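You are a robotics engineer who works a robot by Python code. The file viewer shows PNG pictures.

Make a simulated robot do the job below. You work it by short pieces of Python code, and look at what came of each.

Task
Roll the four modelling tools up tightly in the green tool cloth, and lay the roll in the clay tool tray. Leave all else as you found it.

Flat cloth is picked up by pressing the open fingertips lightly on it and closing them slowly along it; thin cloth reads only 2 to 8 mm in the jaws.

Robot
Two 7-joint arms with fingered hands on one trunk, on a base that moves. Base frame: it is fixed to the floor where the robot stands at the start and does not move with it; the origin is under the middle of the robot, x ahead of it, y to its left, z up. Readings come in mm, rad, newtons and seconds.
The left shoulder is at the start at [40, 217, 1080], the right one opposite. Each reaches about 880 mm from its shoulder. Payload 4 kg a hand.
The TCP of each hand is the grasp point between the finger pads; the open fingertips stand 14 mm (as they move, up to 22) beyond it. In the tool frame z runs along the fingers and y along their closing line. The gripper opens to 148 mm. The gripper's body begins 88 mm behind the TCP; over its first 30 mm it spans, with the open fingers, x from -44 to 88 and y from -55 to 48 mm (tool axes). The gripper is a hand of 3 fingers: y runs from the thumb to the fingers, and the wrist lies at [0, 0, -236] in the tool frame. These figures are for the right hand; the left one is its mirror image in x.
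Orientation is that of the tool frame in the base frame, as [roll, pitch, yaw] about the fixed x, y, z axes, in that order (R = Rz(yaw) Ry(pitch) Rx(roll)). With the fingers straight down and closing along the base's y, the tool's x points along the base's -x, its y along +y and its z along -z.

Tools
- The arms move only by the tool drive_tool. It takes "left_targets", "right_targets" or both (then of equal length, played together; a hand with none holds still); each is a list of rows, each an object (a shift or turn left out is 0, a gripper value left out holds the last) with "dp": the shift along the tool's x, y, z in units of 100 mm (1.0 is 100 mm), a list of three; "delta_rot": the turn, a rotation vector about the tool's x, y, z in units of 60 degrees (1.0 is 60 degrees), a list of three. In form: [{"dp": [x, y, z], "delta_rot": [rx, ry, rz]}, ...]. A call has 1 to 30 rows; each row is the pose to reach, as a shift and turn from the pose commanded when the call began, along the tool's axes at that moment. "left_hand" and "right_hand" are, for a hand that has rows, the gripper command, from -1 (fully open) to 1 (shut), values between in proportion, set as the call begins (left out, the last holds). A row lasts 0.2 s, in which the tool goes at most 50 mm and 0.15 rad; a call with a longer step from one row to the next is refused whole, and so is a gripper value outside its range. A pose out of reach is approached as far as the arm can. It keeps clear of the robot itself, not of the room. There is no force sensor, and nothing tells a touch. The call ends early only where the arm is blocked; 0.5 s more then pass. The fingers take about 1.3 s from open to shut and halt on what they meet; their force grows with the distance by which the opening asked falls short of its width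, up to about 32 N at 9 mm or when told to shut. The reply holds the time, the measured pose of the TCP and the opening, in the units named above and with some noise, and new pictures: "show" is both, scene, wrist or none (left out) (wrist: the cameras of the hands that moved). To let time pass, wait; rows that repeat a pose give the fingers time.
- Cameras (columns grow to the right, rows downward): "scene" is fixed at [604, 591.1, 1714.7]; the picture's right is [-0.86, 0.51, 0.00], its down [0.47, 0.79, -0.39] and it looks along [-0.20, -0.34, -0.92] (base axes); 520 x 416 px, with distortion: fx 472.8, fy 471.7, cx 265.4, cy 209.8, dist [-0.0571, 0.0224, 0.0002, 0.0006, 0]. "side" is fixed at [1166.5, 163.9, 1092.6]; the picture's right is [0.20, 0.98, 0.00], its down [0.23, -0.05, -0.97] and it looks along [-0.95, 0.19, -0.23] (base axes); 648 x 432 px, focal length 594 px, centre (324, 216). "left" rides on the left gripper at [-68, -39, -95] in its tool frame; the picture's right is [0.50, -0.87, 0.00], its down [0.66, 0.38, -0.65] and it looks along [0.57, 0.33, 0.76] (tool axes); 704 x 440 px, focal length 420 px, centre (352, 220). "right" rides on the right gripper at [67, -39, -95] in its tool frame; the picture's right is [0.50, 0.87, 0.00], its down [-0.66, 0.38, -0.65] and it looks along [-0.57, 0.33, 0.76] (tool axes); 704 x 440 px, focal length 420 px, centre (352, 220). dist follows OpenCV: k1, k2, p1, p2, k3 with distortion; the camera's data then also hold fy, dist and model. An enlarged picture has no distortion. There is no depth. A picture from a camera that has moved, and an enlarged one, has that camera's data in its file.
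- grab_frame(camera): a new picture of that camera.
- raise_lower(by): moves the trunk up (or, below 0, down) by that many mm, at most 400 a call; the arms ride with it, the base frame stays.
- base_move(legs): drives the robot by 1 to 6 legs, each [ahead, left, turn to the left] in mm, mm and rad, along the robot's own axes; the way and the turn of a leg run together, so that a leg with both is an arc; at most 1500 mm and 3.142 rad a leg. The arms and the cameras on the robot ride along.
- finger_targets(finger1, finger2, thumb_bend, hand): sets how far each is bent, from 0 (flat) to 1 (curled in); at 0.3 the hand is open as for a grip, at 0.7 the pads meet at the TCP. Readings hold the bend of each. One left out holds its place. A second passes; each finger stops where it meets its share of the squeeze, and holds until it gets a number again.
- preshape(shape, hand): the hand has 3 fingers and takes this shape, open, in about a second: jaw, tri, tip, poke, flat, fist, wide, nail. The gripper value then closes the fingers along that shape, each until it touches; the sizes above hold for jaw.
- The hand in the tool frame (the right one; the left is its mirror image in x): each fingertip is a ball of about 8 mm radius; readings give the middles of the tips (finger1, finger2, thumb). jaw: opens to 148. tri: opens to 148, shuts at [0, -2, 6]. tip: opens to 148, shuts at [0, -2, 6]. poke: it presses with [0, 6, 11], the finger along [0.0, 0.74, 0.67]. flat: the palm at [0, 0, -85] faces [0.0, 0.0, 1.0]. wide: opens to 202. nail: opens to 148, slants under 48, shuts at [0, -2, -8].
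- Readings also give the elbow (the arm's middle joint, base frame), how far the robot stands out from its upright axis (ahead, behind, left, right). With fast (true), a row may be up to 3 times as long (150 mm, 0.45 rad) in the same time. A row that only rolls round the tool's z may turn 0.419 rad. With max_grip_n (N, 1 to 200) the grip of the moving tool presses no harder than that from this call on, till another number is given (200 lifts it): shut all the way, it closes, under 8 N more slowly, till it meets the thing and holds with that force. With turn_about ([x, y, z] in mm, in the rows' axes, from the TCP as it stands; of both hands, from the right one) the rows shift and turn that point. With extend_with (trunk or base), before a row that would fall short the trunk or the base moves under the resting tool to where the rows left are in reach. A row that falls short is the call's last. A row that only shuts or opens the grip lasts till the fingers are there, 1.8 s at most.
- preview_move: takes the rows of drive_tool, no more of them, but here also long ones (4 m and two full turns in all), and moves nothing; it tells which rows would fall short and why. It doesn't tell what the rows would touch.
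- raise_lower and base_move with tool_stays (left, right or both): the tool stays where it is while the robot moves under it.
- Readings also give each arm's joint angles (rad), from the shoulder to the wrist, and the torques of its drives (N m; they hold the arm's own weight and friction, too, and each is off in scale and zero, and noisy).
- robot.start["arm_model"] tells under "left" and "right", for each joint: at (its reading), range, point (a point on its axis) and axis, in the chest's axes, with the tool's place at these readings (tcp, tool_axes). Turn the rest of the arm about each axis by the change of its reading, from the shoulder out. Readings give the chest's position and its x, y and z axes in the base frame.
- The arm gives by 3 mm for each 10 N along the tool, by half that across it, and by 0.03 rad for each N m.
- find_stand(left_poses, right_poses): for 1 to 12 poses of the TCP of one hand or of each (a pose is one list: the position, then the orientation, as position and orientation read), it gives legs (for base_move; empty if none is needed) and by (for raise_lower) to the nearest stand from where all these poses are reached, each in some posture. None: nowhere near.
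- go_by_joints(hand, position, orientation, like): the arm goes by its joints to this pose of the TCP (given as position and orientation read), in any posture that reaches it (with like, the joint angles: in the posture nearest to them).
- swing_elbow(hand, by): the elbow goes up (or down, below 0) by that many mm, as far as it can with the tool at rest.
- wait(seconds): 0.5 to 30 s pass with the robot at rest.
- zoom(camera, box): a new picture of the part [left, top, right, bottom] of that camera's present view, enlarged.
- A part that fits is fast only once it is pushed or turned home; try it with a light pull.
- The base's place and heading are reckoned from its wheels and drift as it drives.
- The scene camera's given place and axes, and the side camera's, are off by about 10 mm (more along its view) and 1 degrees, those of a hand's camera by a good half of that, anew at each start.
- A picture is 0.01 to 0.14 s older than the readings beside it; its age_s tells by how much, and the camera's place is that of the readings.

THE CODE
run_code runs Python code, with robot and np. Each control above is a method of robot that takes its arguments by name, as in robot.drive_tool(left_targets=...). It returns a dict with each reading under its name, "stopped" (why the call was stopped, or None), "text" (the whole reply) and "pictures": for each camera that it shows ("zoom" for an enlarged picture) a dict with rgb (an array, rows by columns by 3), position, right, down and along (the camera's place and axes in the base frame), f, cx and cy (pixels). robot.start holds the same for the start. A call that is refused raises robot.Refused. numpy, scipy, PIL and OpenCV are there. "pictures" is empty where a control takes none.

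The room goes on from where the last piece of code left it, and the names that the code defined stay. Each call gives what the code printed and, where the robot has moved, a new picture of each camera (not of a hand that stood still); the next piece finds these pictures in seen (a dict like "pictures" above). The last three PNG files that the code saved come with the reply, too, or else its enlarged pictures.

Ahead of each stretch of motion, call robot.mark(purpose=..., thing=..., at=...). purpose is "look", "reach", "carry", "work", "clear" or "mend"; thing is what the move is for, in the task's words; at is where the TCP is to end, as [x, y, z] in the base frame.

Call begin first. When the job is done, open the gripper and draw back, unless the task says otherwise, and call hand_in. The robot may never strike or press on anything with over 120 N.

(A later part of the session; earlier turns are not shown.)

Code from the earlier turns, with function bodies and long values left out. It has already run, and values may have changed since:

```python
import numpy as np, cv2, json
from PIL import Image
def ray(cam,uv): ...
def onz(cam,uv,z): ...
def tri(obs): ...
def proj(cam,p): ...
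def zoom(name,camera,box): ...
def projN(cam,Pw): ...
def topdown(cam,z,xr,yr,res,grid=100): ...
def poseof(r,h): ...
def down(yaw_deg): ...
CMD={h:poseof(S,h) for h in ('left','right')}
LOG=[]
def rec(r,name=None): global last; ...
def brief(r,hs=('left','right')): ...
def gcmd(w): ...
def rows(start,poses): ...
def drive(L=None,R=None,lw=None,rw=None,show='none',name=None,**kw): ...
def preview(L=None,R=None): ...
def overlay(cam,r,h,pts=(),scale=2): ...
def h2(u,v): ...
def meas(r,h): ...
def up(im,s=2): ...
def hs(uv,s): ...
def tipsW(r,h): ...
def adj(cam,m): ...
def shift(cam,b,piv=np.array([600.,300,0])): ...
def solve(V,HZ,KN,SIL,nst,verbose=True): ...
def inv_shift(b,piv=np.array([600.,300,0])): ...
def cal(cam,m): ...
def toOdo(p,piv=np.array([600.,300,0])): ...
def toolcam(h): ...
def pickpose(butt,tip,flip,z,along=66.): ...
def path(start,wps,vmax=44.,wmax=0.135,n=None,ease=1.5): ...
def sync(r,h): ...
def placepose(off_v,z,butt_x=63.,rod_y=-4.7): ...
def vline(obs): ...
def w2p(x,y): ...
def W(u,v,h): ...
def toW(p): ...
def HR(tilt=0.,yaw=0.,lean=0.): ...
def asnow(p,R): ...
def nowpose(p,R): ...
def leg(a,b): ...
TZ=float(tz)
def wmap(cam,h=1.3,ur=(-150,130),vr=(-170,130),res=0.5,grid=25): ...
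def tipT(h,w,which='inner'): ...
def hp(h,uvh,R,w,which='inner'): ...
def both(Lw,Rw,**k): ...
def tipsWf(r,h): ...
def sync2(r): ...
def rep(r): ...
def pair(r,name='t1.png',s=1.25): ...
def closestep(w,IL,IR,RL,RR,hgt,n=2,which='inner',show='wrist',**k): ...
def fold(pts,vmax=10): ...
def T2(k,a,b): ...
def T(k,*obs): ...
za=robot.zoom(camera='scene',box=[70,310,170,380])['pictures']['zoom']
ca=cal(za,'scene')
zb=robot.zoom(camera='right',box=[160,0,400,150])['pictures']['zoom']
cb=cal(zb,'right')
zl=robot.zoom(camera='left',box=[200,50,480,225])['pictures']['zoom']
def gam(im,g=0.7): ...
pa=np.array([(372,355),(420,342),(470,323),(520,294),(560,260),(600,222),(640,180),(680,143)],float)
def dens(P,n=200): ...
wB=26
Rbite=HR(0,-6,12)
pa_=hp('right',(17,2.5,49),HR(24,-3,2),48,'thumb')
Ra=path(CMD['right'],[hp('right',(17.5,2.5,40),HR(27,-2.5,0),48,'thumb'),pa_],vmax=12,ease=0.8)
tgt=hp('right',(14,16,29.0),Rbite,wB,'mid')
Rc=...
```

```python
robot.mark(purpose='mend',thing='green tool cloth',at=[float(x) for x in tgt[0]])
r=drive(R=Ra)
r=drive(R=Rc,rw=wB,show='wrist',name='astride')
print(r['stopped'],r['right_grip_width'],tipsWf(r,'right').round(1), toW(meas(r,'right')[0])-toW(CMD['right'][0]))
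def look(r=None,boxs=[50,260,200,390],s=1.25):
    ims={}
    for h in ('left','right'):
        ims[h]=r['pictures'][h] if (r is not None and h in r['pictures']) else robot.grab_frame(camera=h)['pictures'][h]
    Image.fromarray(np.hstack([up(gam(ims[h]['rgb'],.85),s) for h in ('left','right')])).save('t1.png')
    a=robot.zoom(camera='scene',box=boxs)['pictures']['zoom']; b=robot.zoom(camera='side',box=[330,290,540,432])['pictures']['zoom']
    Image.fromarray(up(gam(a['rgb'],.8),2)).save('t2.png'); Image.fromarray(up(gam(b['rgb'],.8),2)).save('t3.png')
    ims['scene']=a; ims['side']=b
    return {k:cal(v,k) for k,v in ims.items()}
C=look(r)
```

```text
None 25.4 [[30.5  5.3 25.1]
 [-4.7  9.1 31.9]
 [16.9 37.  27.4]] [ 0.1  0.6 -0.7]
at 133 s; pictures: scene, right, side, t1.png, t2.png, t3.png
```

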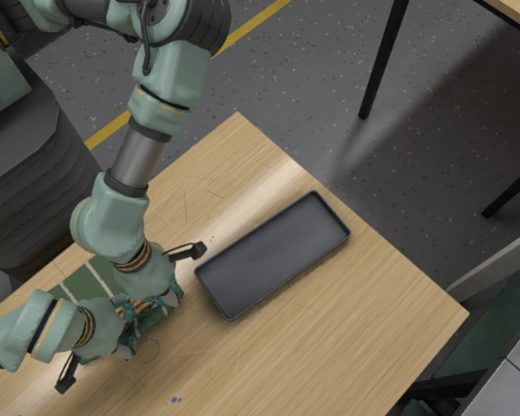

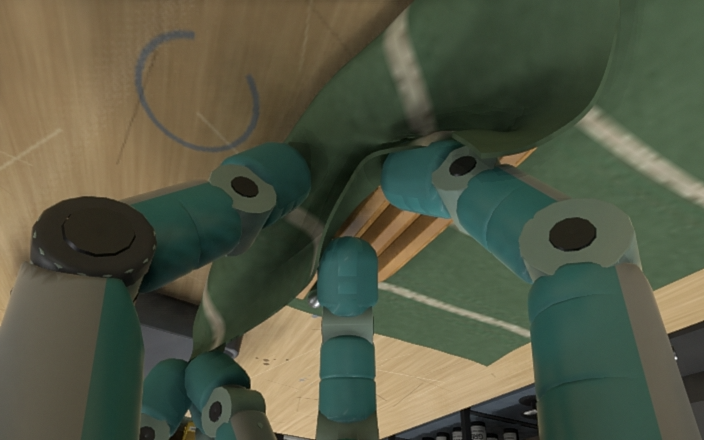

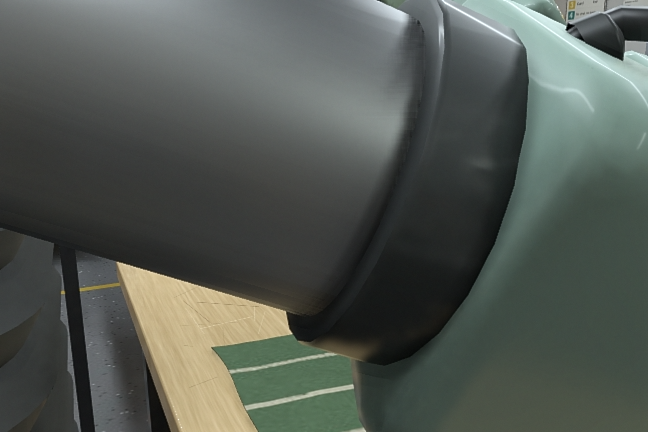

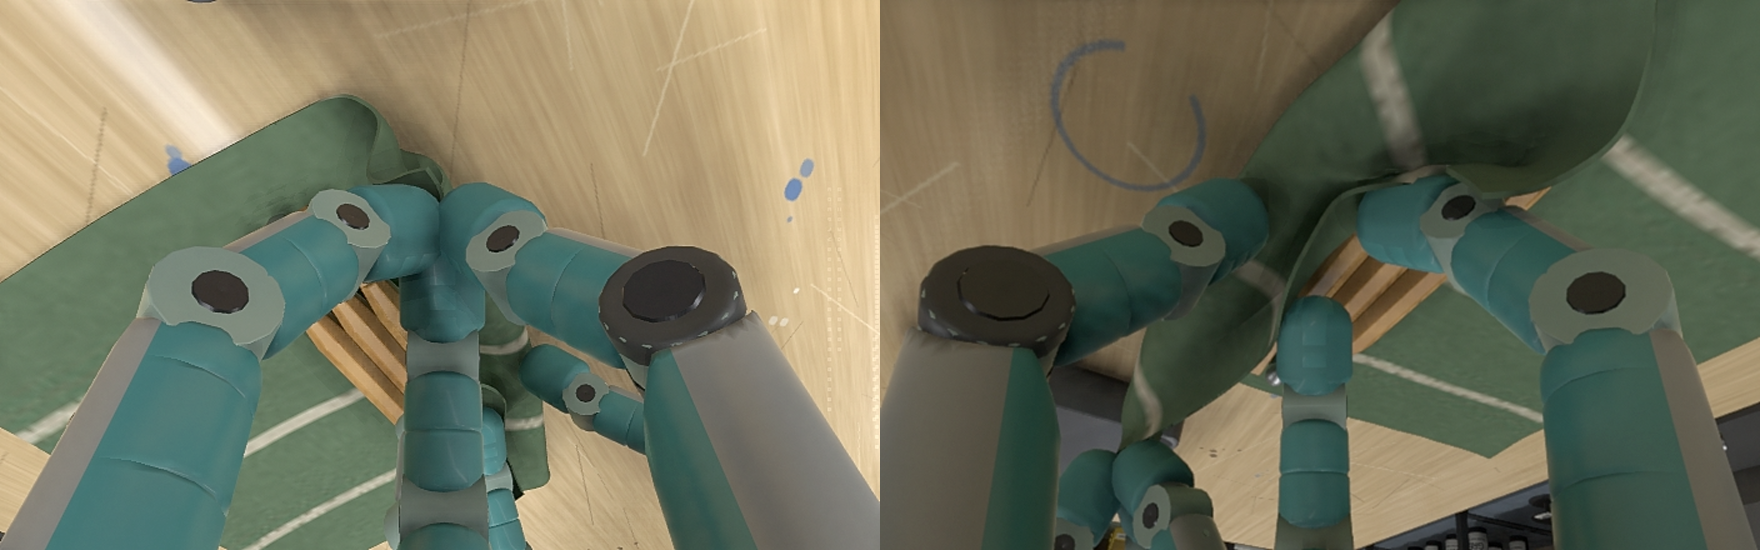

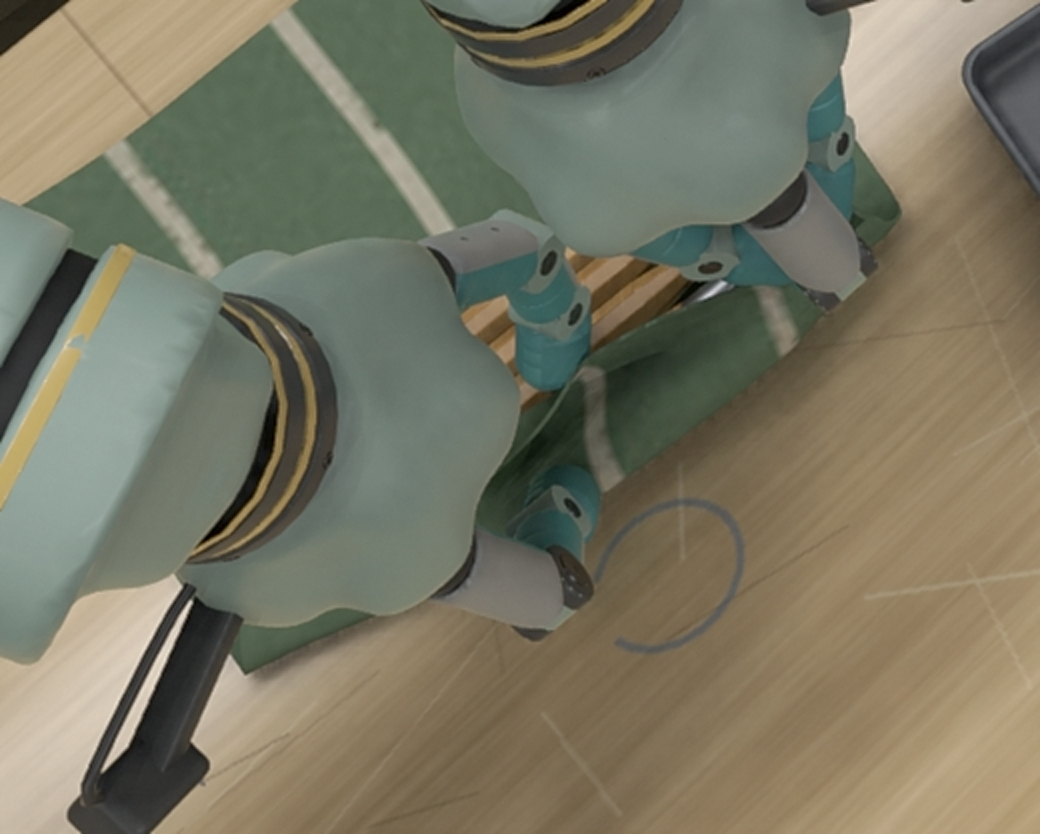

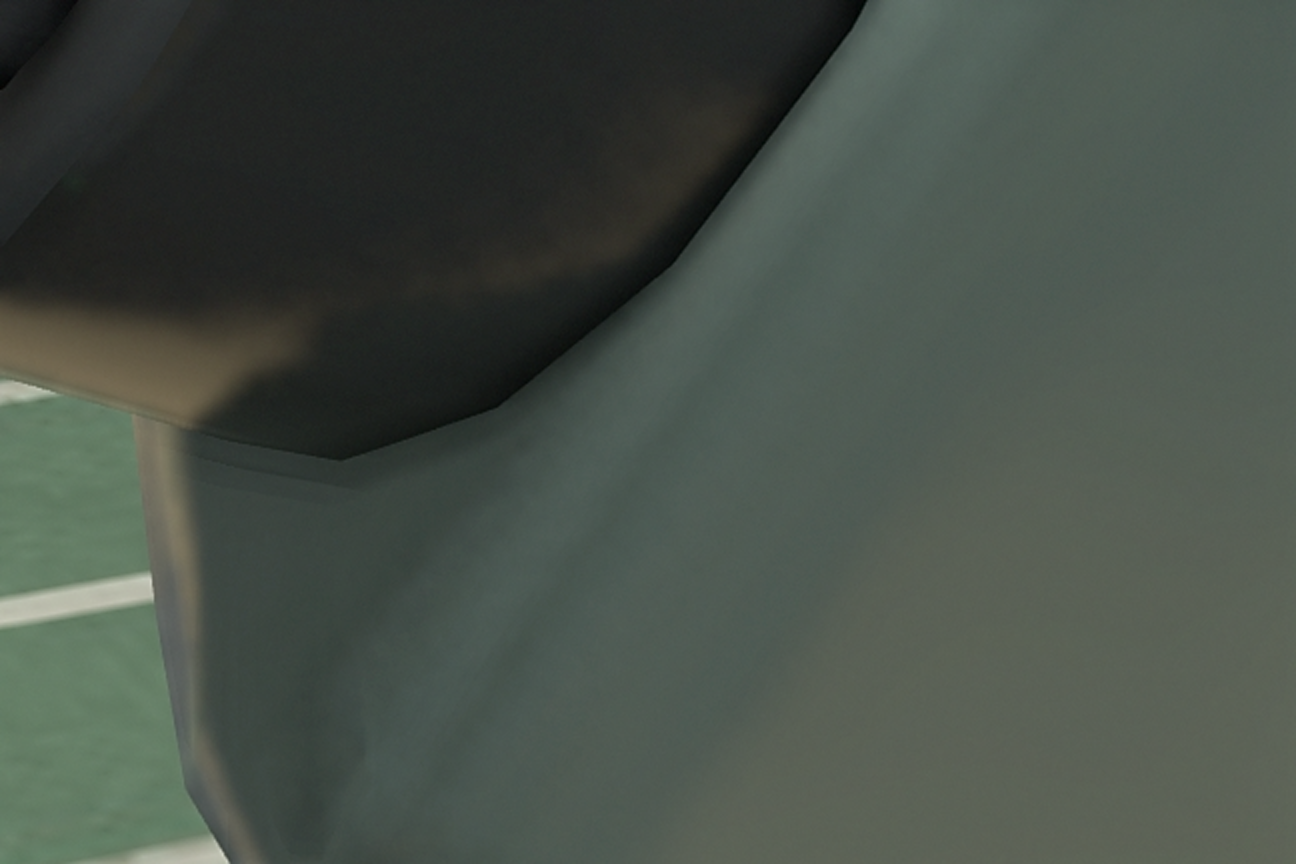

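```python
r=drive(R=[CMD['right']],rw=0,max_grip_n=2,show='wrist',name='bite')
print(r['time_s'],r['stopped'],r['right_grip_width'],r['right_fingertips'],r['right_bend'],tipsWf(r,'right').round(1))
z=robot.zoom(camera='right',box=[200,60,560,285])['pictures']['zoom']
Image.fromarray(up(gam(z['rgb']),2)).save('t1.png')
```

```text
133.6 None 4.8 [[9.2, 4.4, 7.2], [-11.0, 5.3, 5.8], [0.5, -10.3, 6.0]] [0.69, 0.68, 0.68] [[22.3 11.4 25.5]
 [ 2.9 12.7 31.1]
 [15.7 27.  28.2]]
at 134 s; pictures: scene, right, side, t1.png
```

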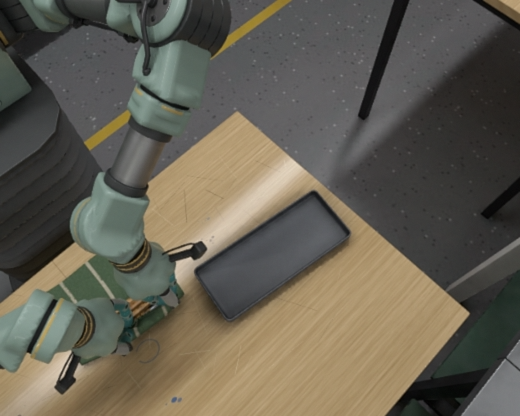

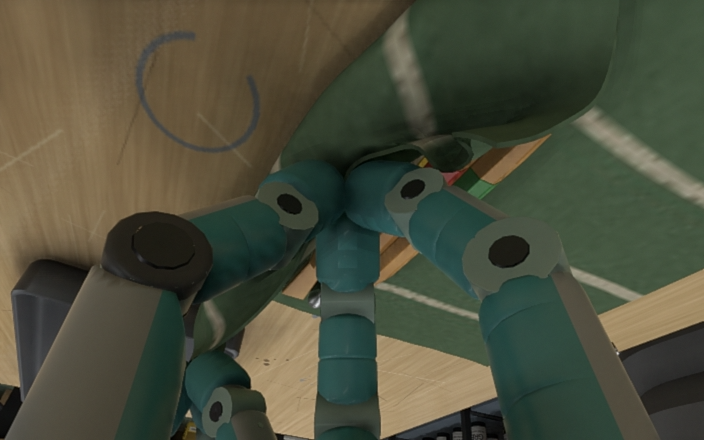

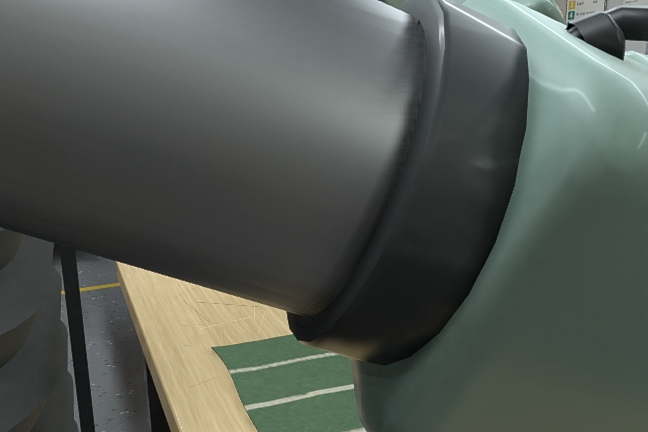

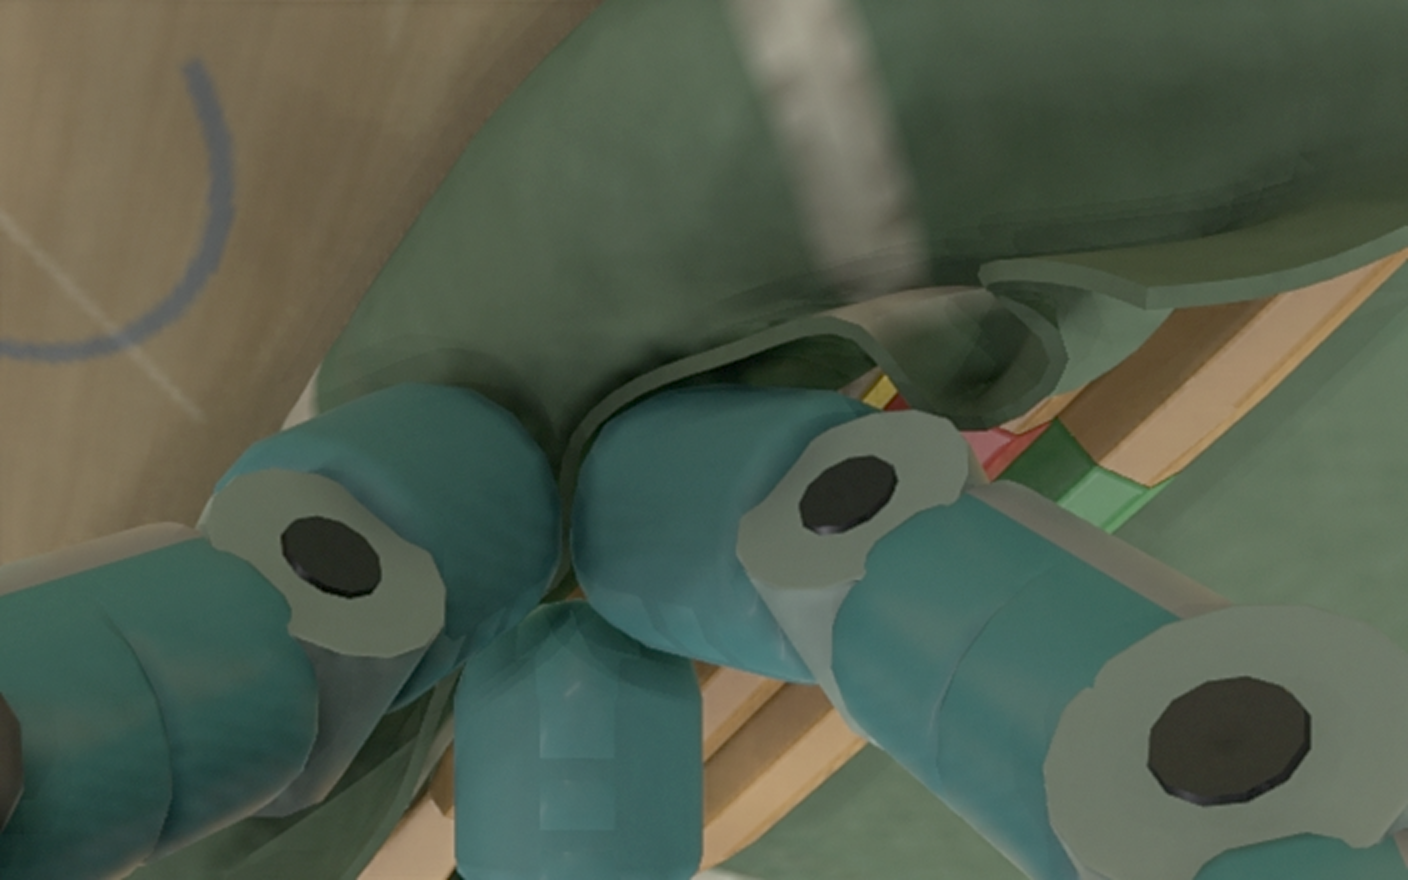

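```python
tgt=hp('right',(20,27,57),HR(4,-4,10),4,'mid')
Rc=path(CMD['right'],[hp('right',(16,23,42),HR(2,-5,11),4,'mid'),tgt],vmax=8)
robot.mark(purpose='mend',thing='green tool cloth',at=[float(x) for x in tgt[0]])
r=drive(R=Rc,show='wrist',name='liftedge')
print(r['time_s'],r['stopped'],r['right_grip_width'],r['right_fingertips'],tipsWf(r,'right').round(1),tipsWf(r,'left').round(1))
C=look(r)
z=robot.zoom(camera='right',box=[150,0,662,320])['pictures']['zoom']
Image.fromarray(up(gam(z['rgb']),2)).save('t3.png')
```

```text
135.7 None 0.0 [[6.7, 5.0, 7.9], [-7.3, 4.1, 7.8], [0.5, -7.2, 6.9]] [[25.9 20.7 51.5]
 [12.2 22.6 54.2]
 [21.  33.2 54.3]] [[-84.1  34.7  61.2]
 [-72.6  36.6  61.5]
 [-77.5  46.1  62.3]]
at 137 s; pictures: scene, right, side, t1.png, t2.png, t3.png
```

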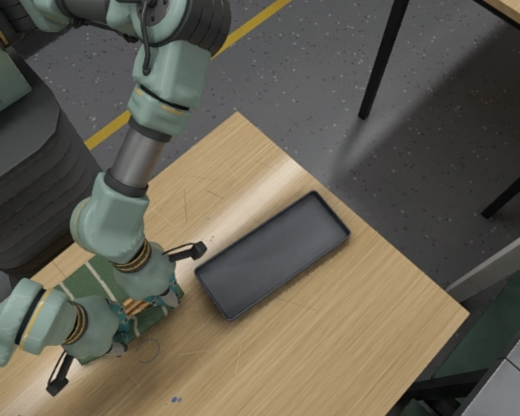

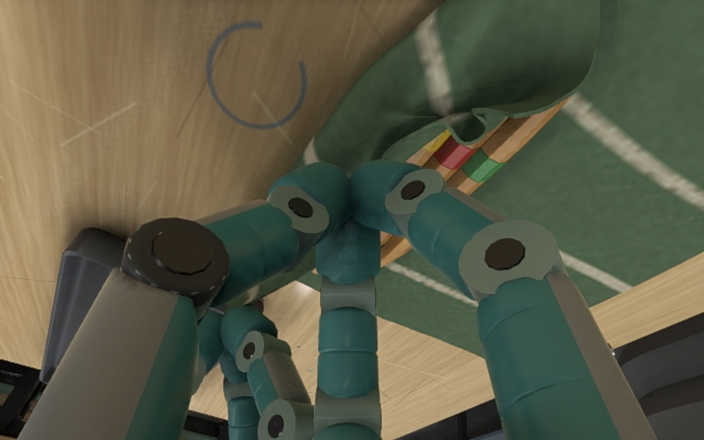

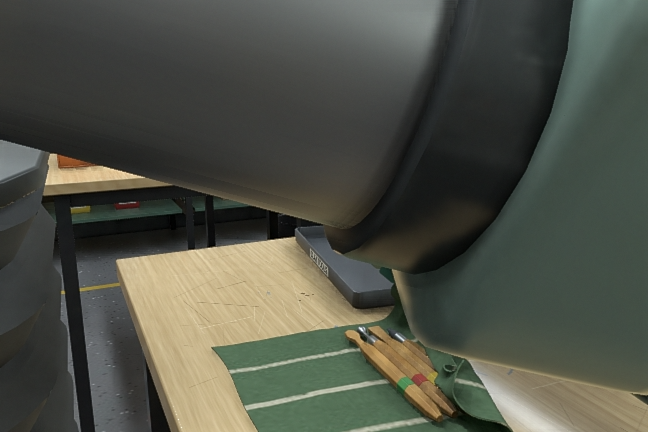

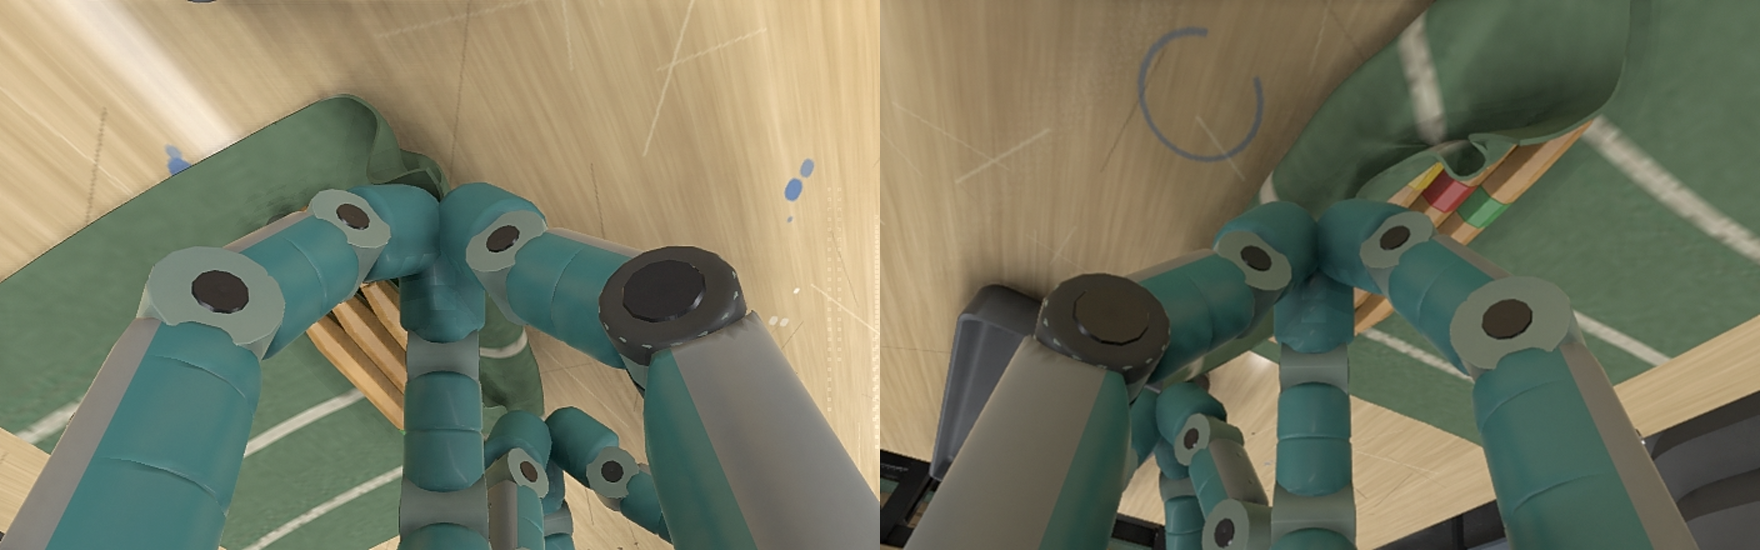

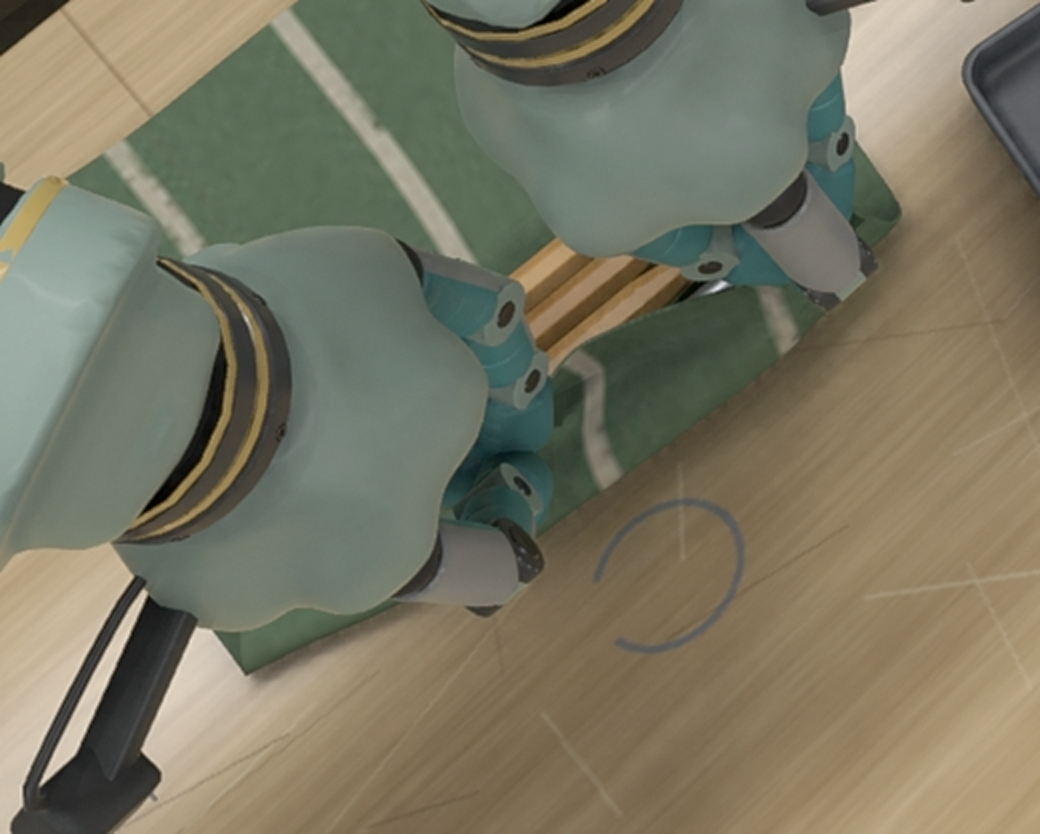

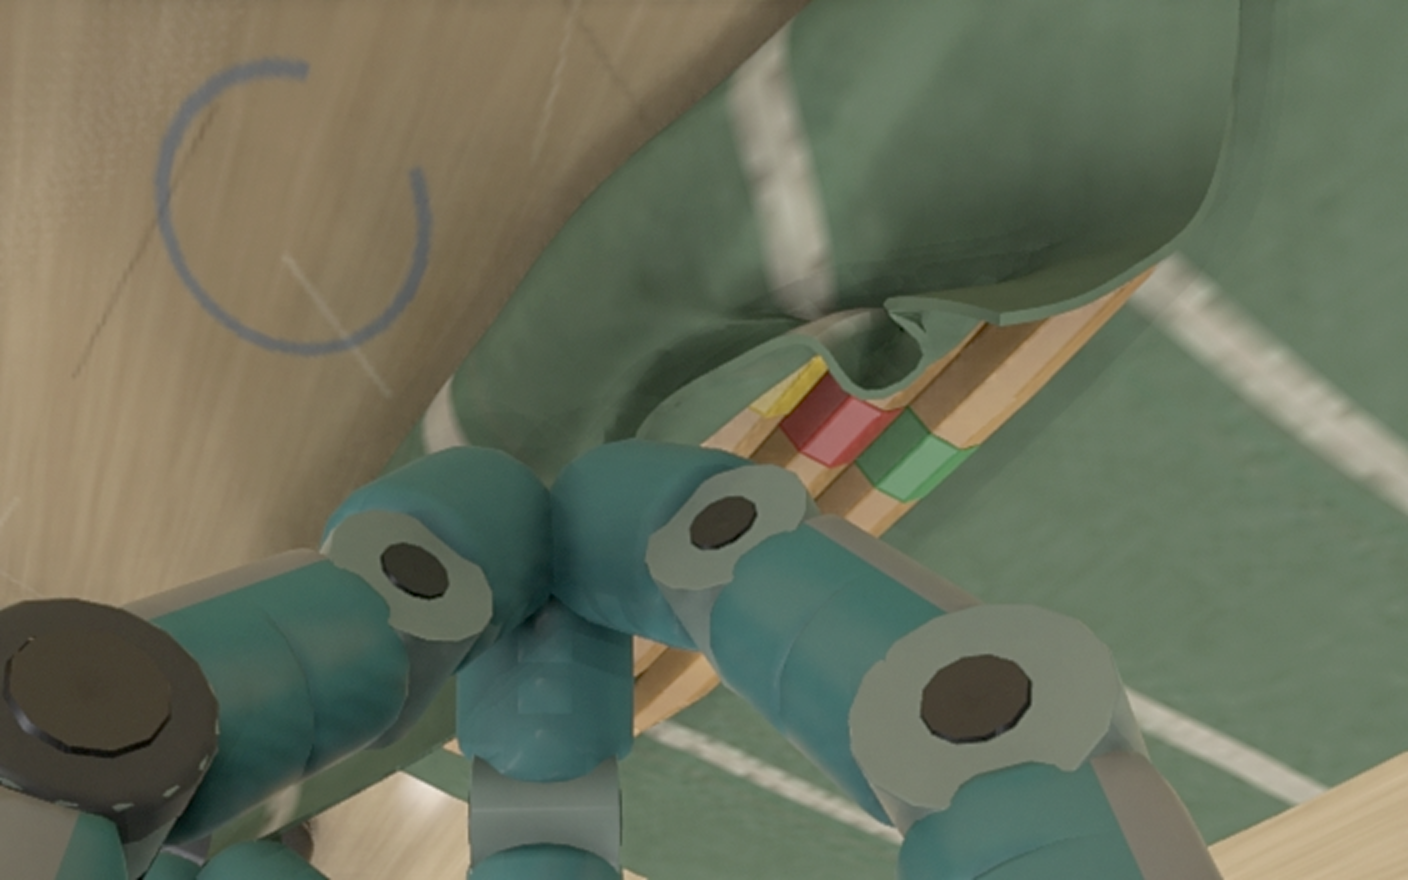

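```python
zb=robot.zoom(camera='right',box=[260,60,560,248])['pictures']['zoom']; cb=cal(zb,'right')
zd=robot.zoom(camera='side',box=[375,320,495,420])['pictures']['zoom']; cd=cal(zd,'side')
za=robot.zoom(camera='scene',box=[100,285,200,365])['pictures']['zoom']; ca=cal(za,'scene')
Image.fromarray(up(gam(za['rgb']),2)).save('t1.png'); Image.fromarray(up(gam(zb['rgb']),2)).save('t2.png'); Image.fromarray(up(gam(zd['rgb']),2)).save('t3.png')
for k in list(LOG)[-6:] if isinstance(LOG,dict) else []: print(k)
print(type(LOG))
```

```text
<class 'list'>
at 140 s; pictures: t1.png, t2.png, t3.png
```

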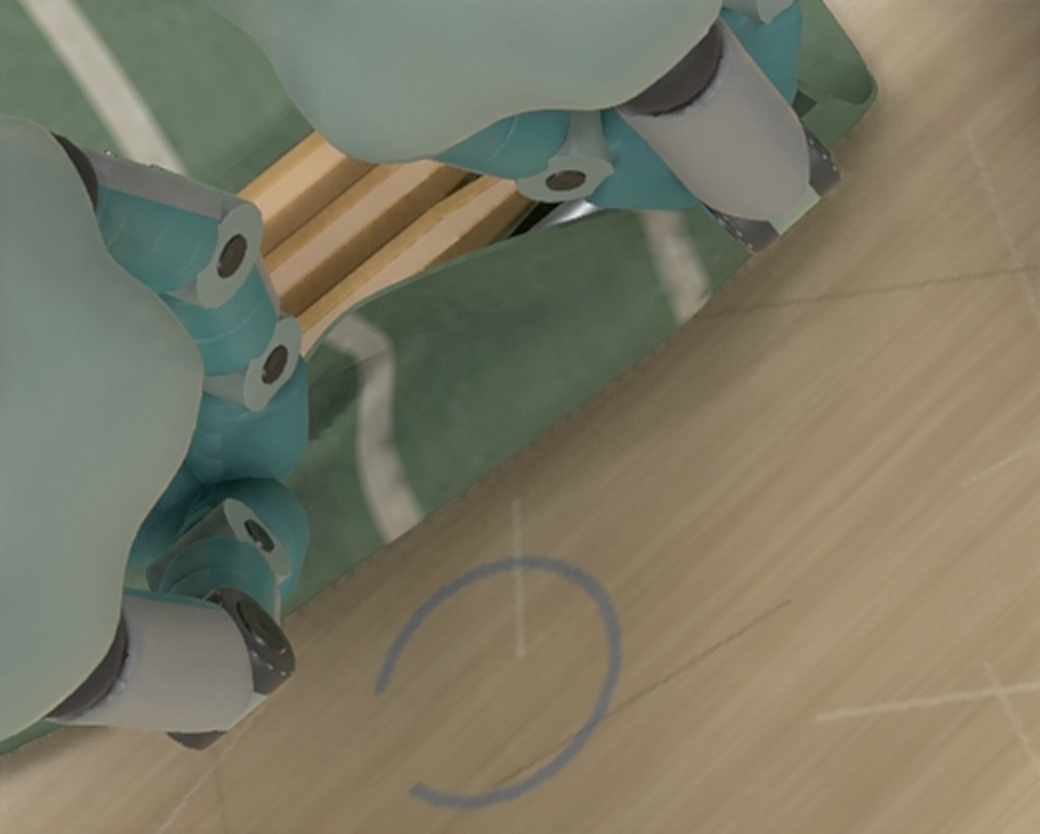

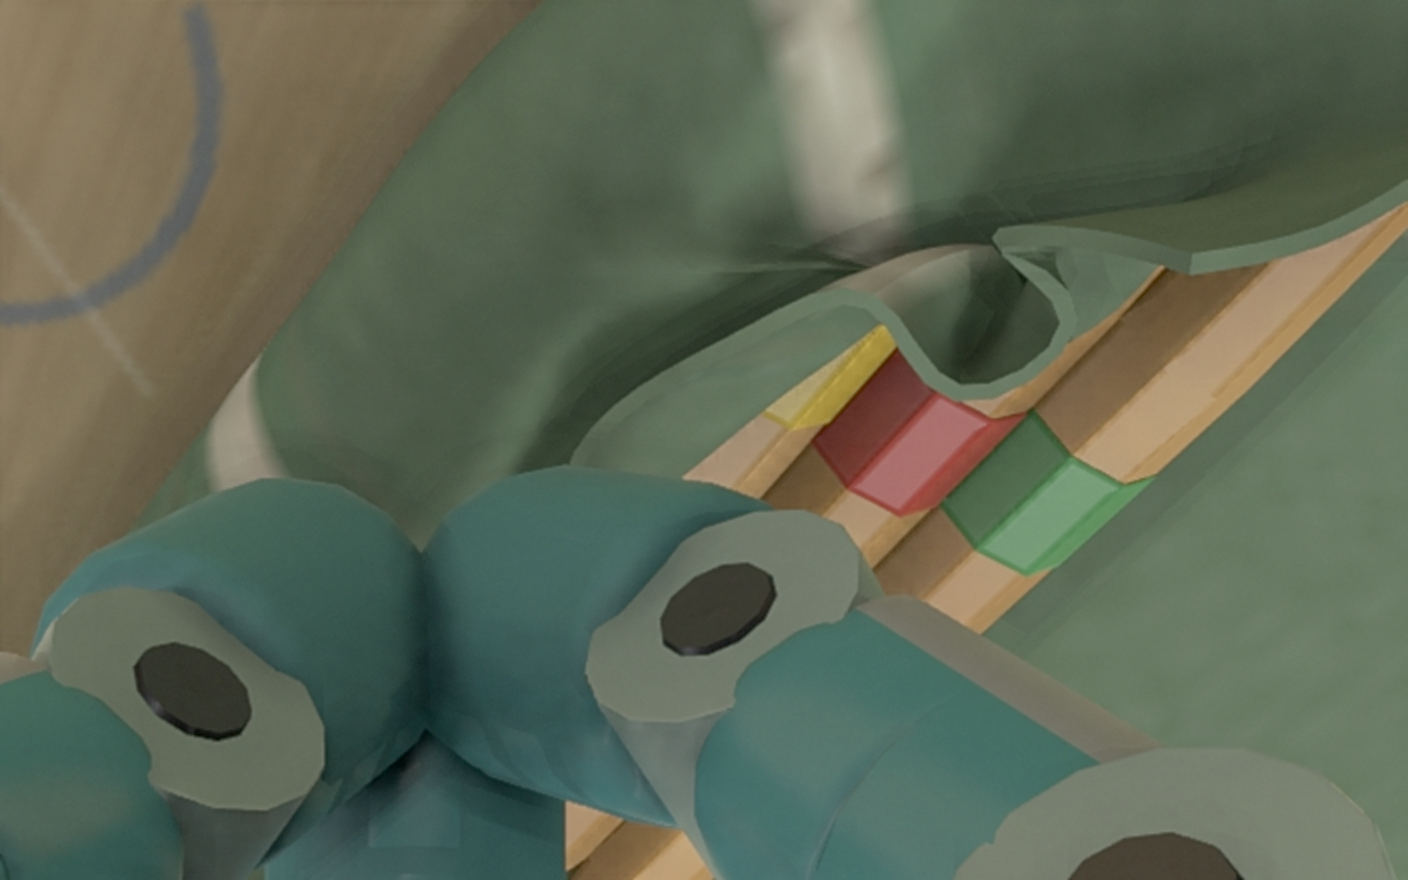

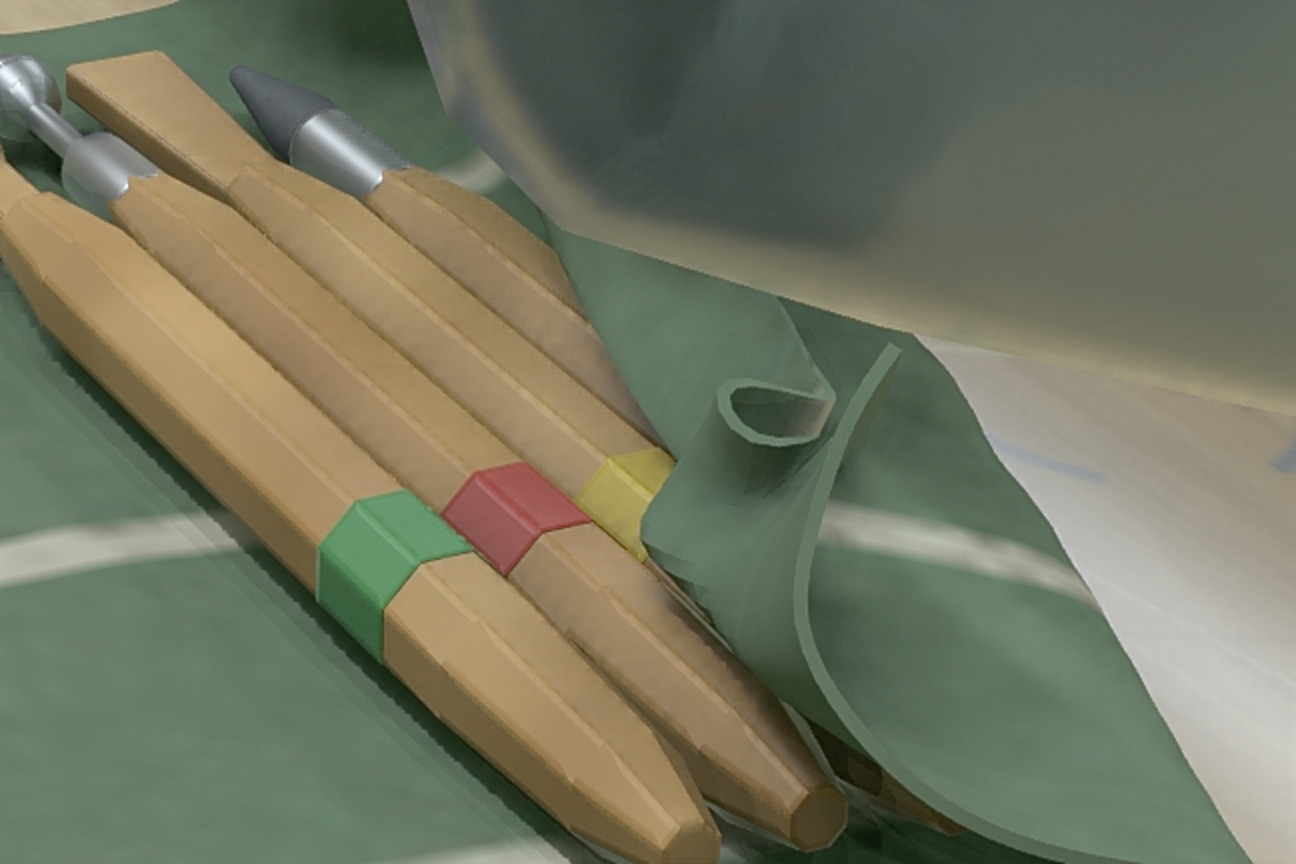

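```python
def TT(k,c1,a,c2,b):
    p,e=tri([(c1,h2(*a)),(c2,h2(*b))]); print(k,toW(p),np.round(e,1)); return toW(p)
TT('corner',cb,(1190,265),cd,(895,346))
TT('bend',cb,(850,297),cd,(828,400))
TT('loop front',cb,(965,392),cd,(722,398))
def match(c1,pts,c2,poly):
    D=dens(np.array(poly,float),400)
    for q in pts:
        best=None
        for a_ in D:
            p,e=tri([(c1,h2(*q)),(c2,h2(*a_))]); s=np.sum(np.abs(e))
            if best is None or s<best[0]: best=(s,toW(p),a_)
        print(q,np.round(best[0],2),best[1],best[2].round())
print('side edge'); match(cb,[(1250,257),(1320,235),(1400,195)],cd,[(895,346),(860,405),(830,460),(810,530),(800,600),(810,660),(850,730),(920,795),(1000,840)])
print('far edge near corner'); match(cb,[(1130,248),(1070,235),(1000,236)],cd,[(885,350),(850,410),(830,440)])
print('green band/butt'); TT('gb',cb,(1030,572),cd,(318,545))
print('edge mid'); match(cb,[(780,315),(700,355),(620,400),(578,455)],cd,[(828,400),(800,345),(778,297)])
print(toW(cd['position']))
```

```text
corner [65.1  1.1 44.1] [0.2 0.2]
bend [45.3  9.5 28.1] [0.2 0.2]
loop front [43.8 -0.6 29.8] [0.2 0.2]
side edge
(1250, 257) 0.08 [67.5 -0.6 45.4] [895. 346.]
(1320, 235) 0.0 [69.  -4.5 42.4] [865. 397.]
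(1400, 195) 0.02 [70.8 -9.7 36.8] [824. 481.]
far edge near corner
(1130, 248) 0.0 [60.7  0.6 36.5] [852. 407.]
(1070, 235) 0.46 [57.1  1.5 31.3] [830. 440.]
(1000, 236) 0.61 [53.8  4.  29.1] [830. 440.]
green band/butt
gb [ 19.2 -26.3   9.5] [0.3 0.3]
edge mid
(780, 315) 0.01 [40.9 12.1 26.9] [819. 383.]
(700, 355) 0.01 [34.9 14.9 26.4] [805. 355.]
(620, 400) 0.0 [28.6 17.8 26.2] [789. 321.]
(578, 455) 1.7 [24.3 18.8 27.2] [778. 297.]
[ 383.6 -247.2  242.6]
at 140 s; pictures: none, as the robot has not moved
```

```python
zb2=robot.zoom(camera='right',box=[400,0,640,150])['pictures']['zoom']; cb2=cal(zb2,'right')
Image.fromarray(up(gam(zb2['rgb']),2)).save('t2.png')
def onu(cam,uv,u):
    o,d=ray(cam,uv); ow=toW(o); dw=toW(o+d*100)-ow
    return ow+dw*(u-ow[0])/dw[0]
for q in [(895,346),(860,405),(830,460),(810,530),(800,600),(810,660),(850,730),(920,795),(1000,840)]:
    print(q,[onu(cd,h2(*q),u).round(0).tolist() for u in (60,65,70,75,80,85,90)])
```

```text
(895, 346) [[60.0, 5.0, 41.0], [65.0, 1.0, 44.0], [70.0, -3.0, 47.0], [75.0, -6.0, 50.0], [80.0, -10.0, 53.0], [85.0, -14.0, 56.0], [90.0, -18.0, 59.0]]
(860, 405) [[60.0, 2.0, 36.0], [65.0, -2.0, 39.0], [70.0, -6.0, 42.0], [75.0, -10.0, 46.0], [80.0, -13.0, 49.0], [85.0, -17.0, 52.0], [90.0, -21.0, 55.0]]
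(830, 460) [[60.0, -1.0, 32.0], [65.0, -5.0, 35.0], [70.0, -9.0, 38.0], [75.0, -12.0, 41.0], [80.0, -16.0, 45.0], [85.0, -20.0, 48.0], [90.0, -24.0, 51.0]]
(810, 530) [[60.0, -3.0, 25.0], [65.0, -6.0, 29.0], [70.0, -10.0, 32.0], [75.0, -14.0, 36.0], [80.0, -18.0, 39.0], [85.0, -22.0, 42.0], [90.0, -25.0, 46.0]]
(800, 600) [[60.0, -3.0, 19.0], [65.0, -7.0, 23.0], [70.0, -11.0, 26.0], [75.0, -15.0, 29.0], [80.0, -18.0, 33.0], [85.0, -22.0, 36.0], [90.0, -26.0, 40.0]]
(810, 660) [[60.0, -2.0, 13.0], [65.0, -6.0, 17.0], [70.0, -10.0, 20.0], [75.0, -13.0, 24.0], [80.0, -17.0, 27.0], [85.0, -21.0, 31.0], [90.0, -25.0, 34.0]]
(850, 730) [[60.0, 2.0, 5.0], [65.0, -1.0, 9.0], [70.0, -5.0, 13.0], [75.0, -9.0, 16.0], [80.0, -13.0, 20.0], [85.0, -17.0, 24.0], [90.0, -21.0, 27.0]]
(920, 795) [[60.0, 10.0, -3.0], [65.0, 6.0, 1.0], [70.0, 2.0, 5.0], [75.0, -2.0, 9.0], [80.0, -6.0, 12.0], [85.0, -10.0, 16.0], [90.0, -14.0, 20.0]]
(1000, 840) [[60.0, 19.0, -9.0], [65.0, 15.0, -6.0], [70.0, 11.0, -2.0], [75.0, 7.0, 2.0], [80.0, 3.0, 6.0], [85.0, -1.0, 10.0], [90.0, -6.0, 14.0]]
at 142 s; pictures: t2.png
```

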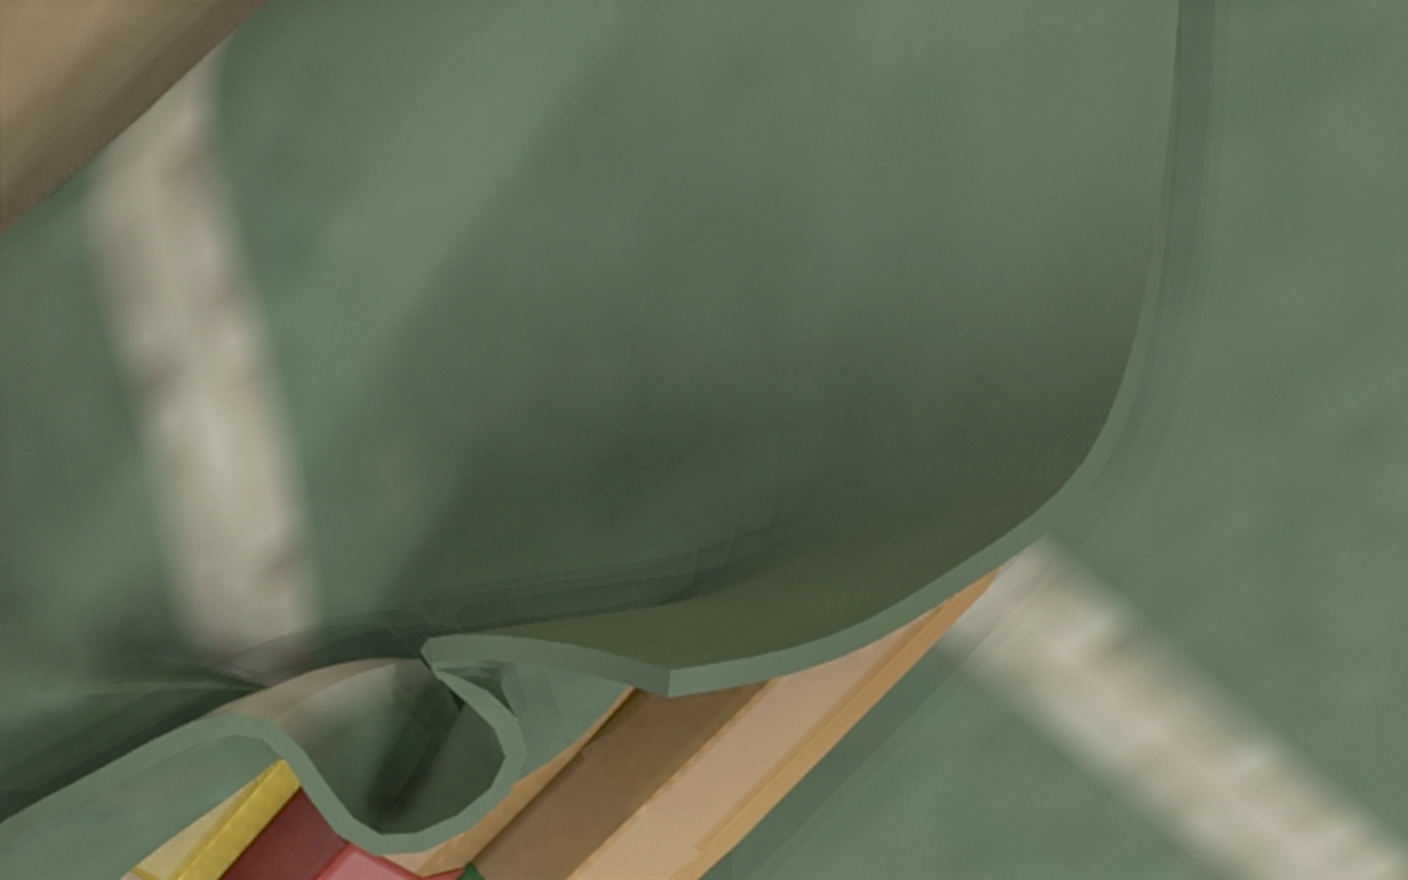

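```python
match(cd,[(895,346),(860,405),(830,460),(810,530),(800,600),(810,660),(850,730),(920,795),(1000,840)],cb2,[(670,685),(800,660),(920,605),(1040,520),(1110,420),(1150,270),(1175,50)])
```

```text
(895, 346) 0.01 [67.1 -0.2 45.1] [727. 674.]
(860, 405) 0.01 [68.9 -5.  41.7] [833. 645.]
(830, 460) 0.01 [69.9 -8.4 38. ] [897. 616.]
(810, 530) 0.02 [ 72.6 -12.1  33.9] [989. 556.]
(800, 600) 0.0 [ 75.3 -14.9  29.7] [1063.  488.]
(810, 660) 0.01 [ 78.3 -15.9  26.1] [1114.  406.]
(850, 730) 0.0 [ 82.5 -14.9  21.9] [1148.  276.]
(920, 795) 0.06 [ 87.6 -11.7  18.2] [1169.  106.]
(1000, 840) 4.43 [91.1 -9.  16.9] [1175.   50.]
at 142 s; pictures: none, as the robot has not moved
```

```python
wB=22; Rbite=HR(-3,-25,0)
tgt=hp('right',(64.5,-9,30.0),Rbite,wB,'mid')
Rc=path(CMD['right'],[hp('right',(48,8,62),HR(0,-16,4),wB,'mid'),hp('right',(65.5,-6.5,54),HR(-3,-24,0),wB,'mid'),tgt+(9,)],vmax=20,ease=1.2)
for p,R in Rc: print('c',[toW(p+R.apply(tipT('right',wB,k))).round(0).tolist() for k in('inner','outer','thumb')])
pv=preview(R=Rc)
if 'every row is in reach' in pv['text']:
    robot.mark(purpose='mend',thing='green tool cloth',at=[float(x) for x in tgt[0]])
    r=drive(R=Rc,rw=wB,max_grip_n=12,show='wrist',name='astride2')
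    print(r['stopped'],r['right_grip_width'],tipsWf(r,'right').round(1), toW(meas(r,'right')[0])-toW(CMD['right'][0]))
    C=look(r)
    z=robot.zoom(camera='right',box=[180,40,564,280])['pictures']['zoom']
    Image.fromarray(up(gam(z['rgb']),2)).save('t2.png')
```

```text
c [[9.0, 16.0, 62.0], [41.0, 12.0, 56.0], [28.0, 42.0, 60.0]]
c [[21.0, 9.0, 64.0], [53.0, 2.0, 60.0], [43.0, 33.0, 62.0]]
c [[34.0, 1.0, 63.0], [65.0, -9.0, 61.0], [58.0, 23.0, 61.0]]
c [[46.0, -8.0, 56.0], [76.0, -20.0, 57.0], [72.0, 12.0, 55.0]]
c [[46.0, -10.0, 48.0], [76.0, -23.0, 49.0], [73.0, 10.0, 47.0]]
c [[46.0, -10.0, 41.0], [76.0, -24.0, 42.0], [73.0, 9.0, 40.0]]
c [[46.0, -11.0, 33.0], [76.0, -25.0, 34.0], [73.0, 8.0, 32.0]]
c [[46.0, -11.0, 30.0], [75.0, -25.0, 31.0], [73.0, 8.0, 29.0]]
every row is in reach
right fingertips at the last pose, as now bent (base frame): [[795.0, 337.0, 877.0], [783.0, 341.0, 876.0], [792.0, 349.0, 877.0]]
None 22.3 [[ 74.6 -22.4  30.4]
 [ 45.3  -8.2  30. ]
 [ 72.1   9.4  28.8]] [ 0.   1.3 -0.5]
at 146 s; pictures: scene, right, side, t1.png, t3.png, t2.png
```

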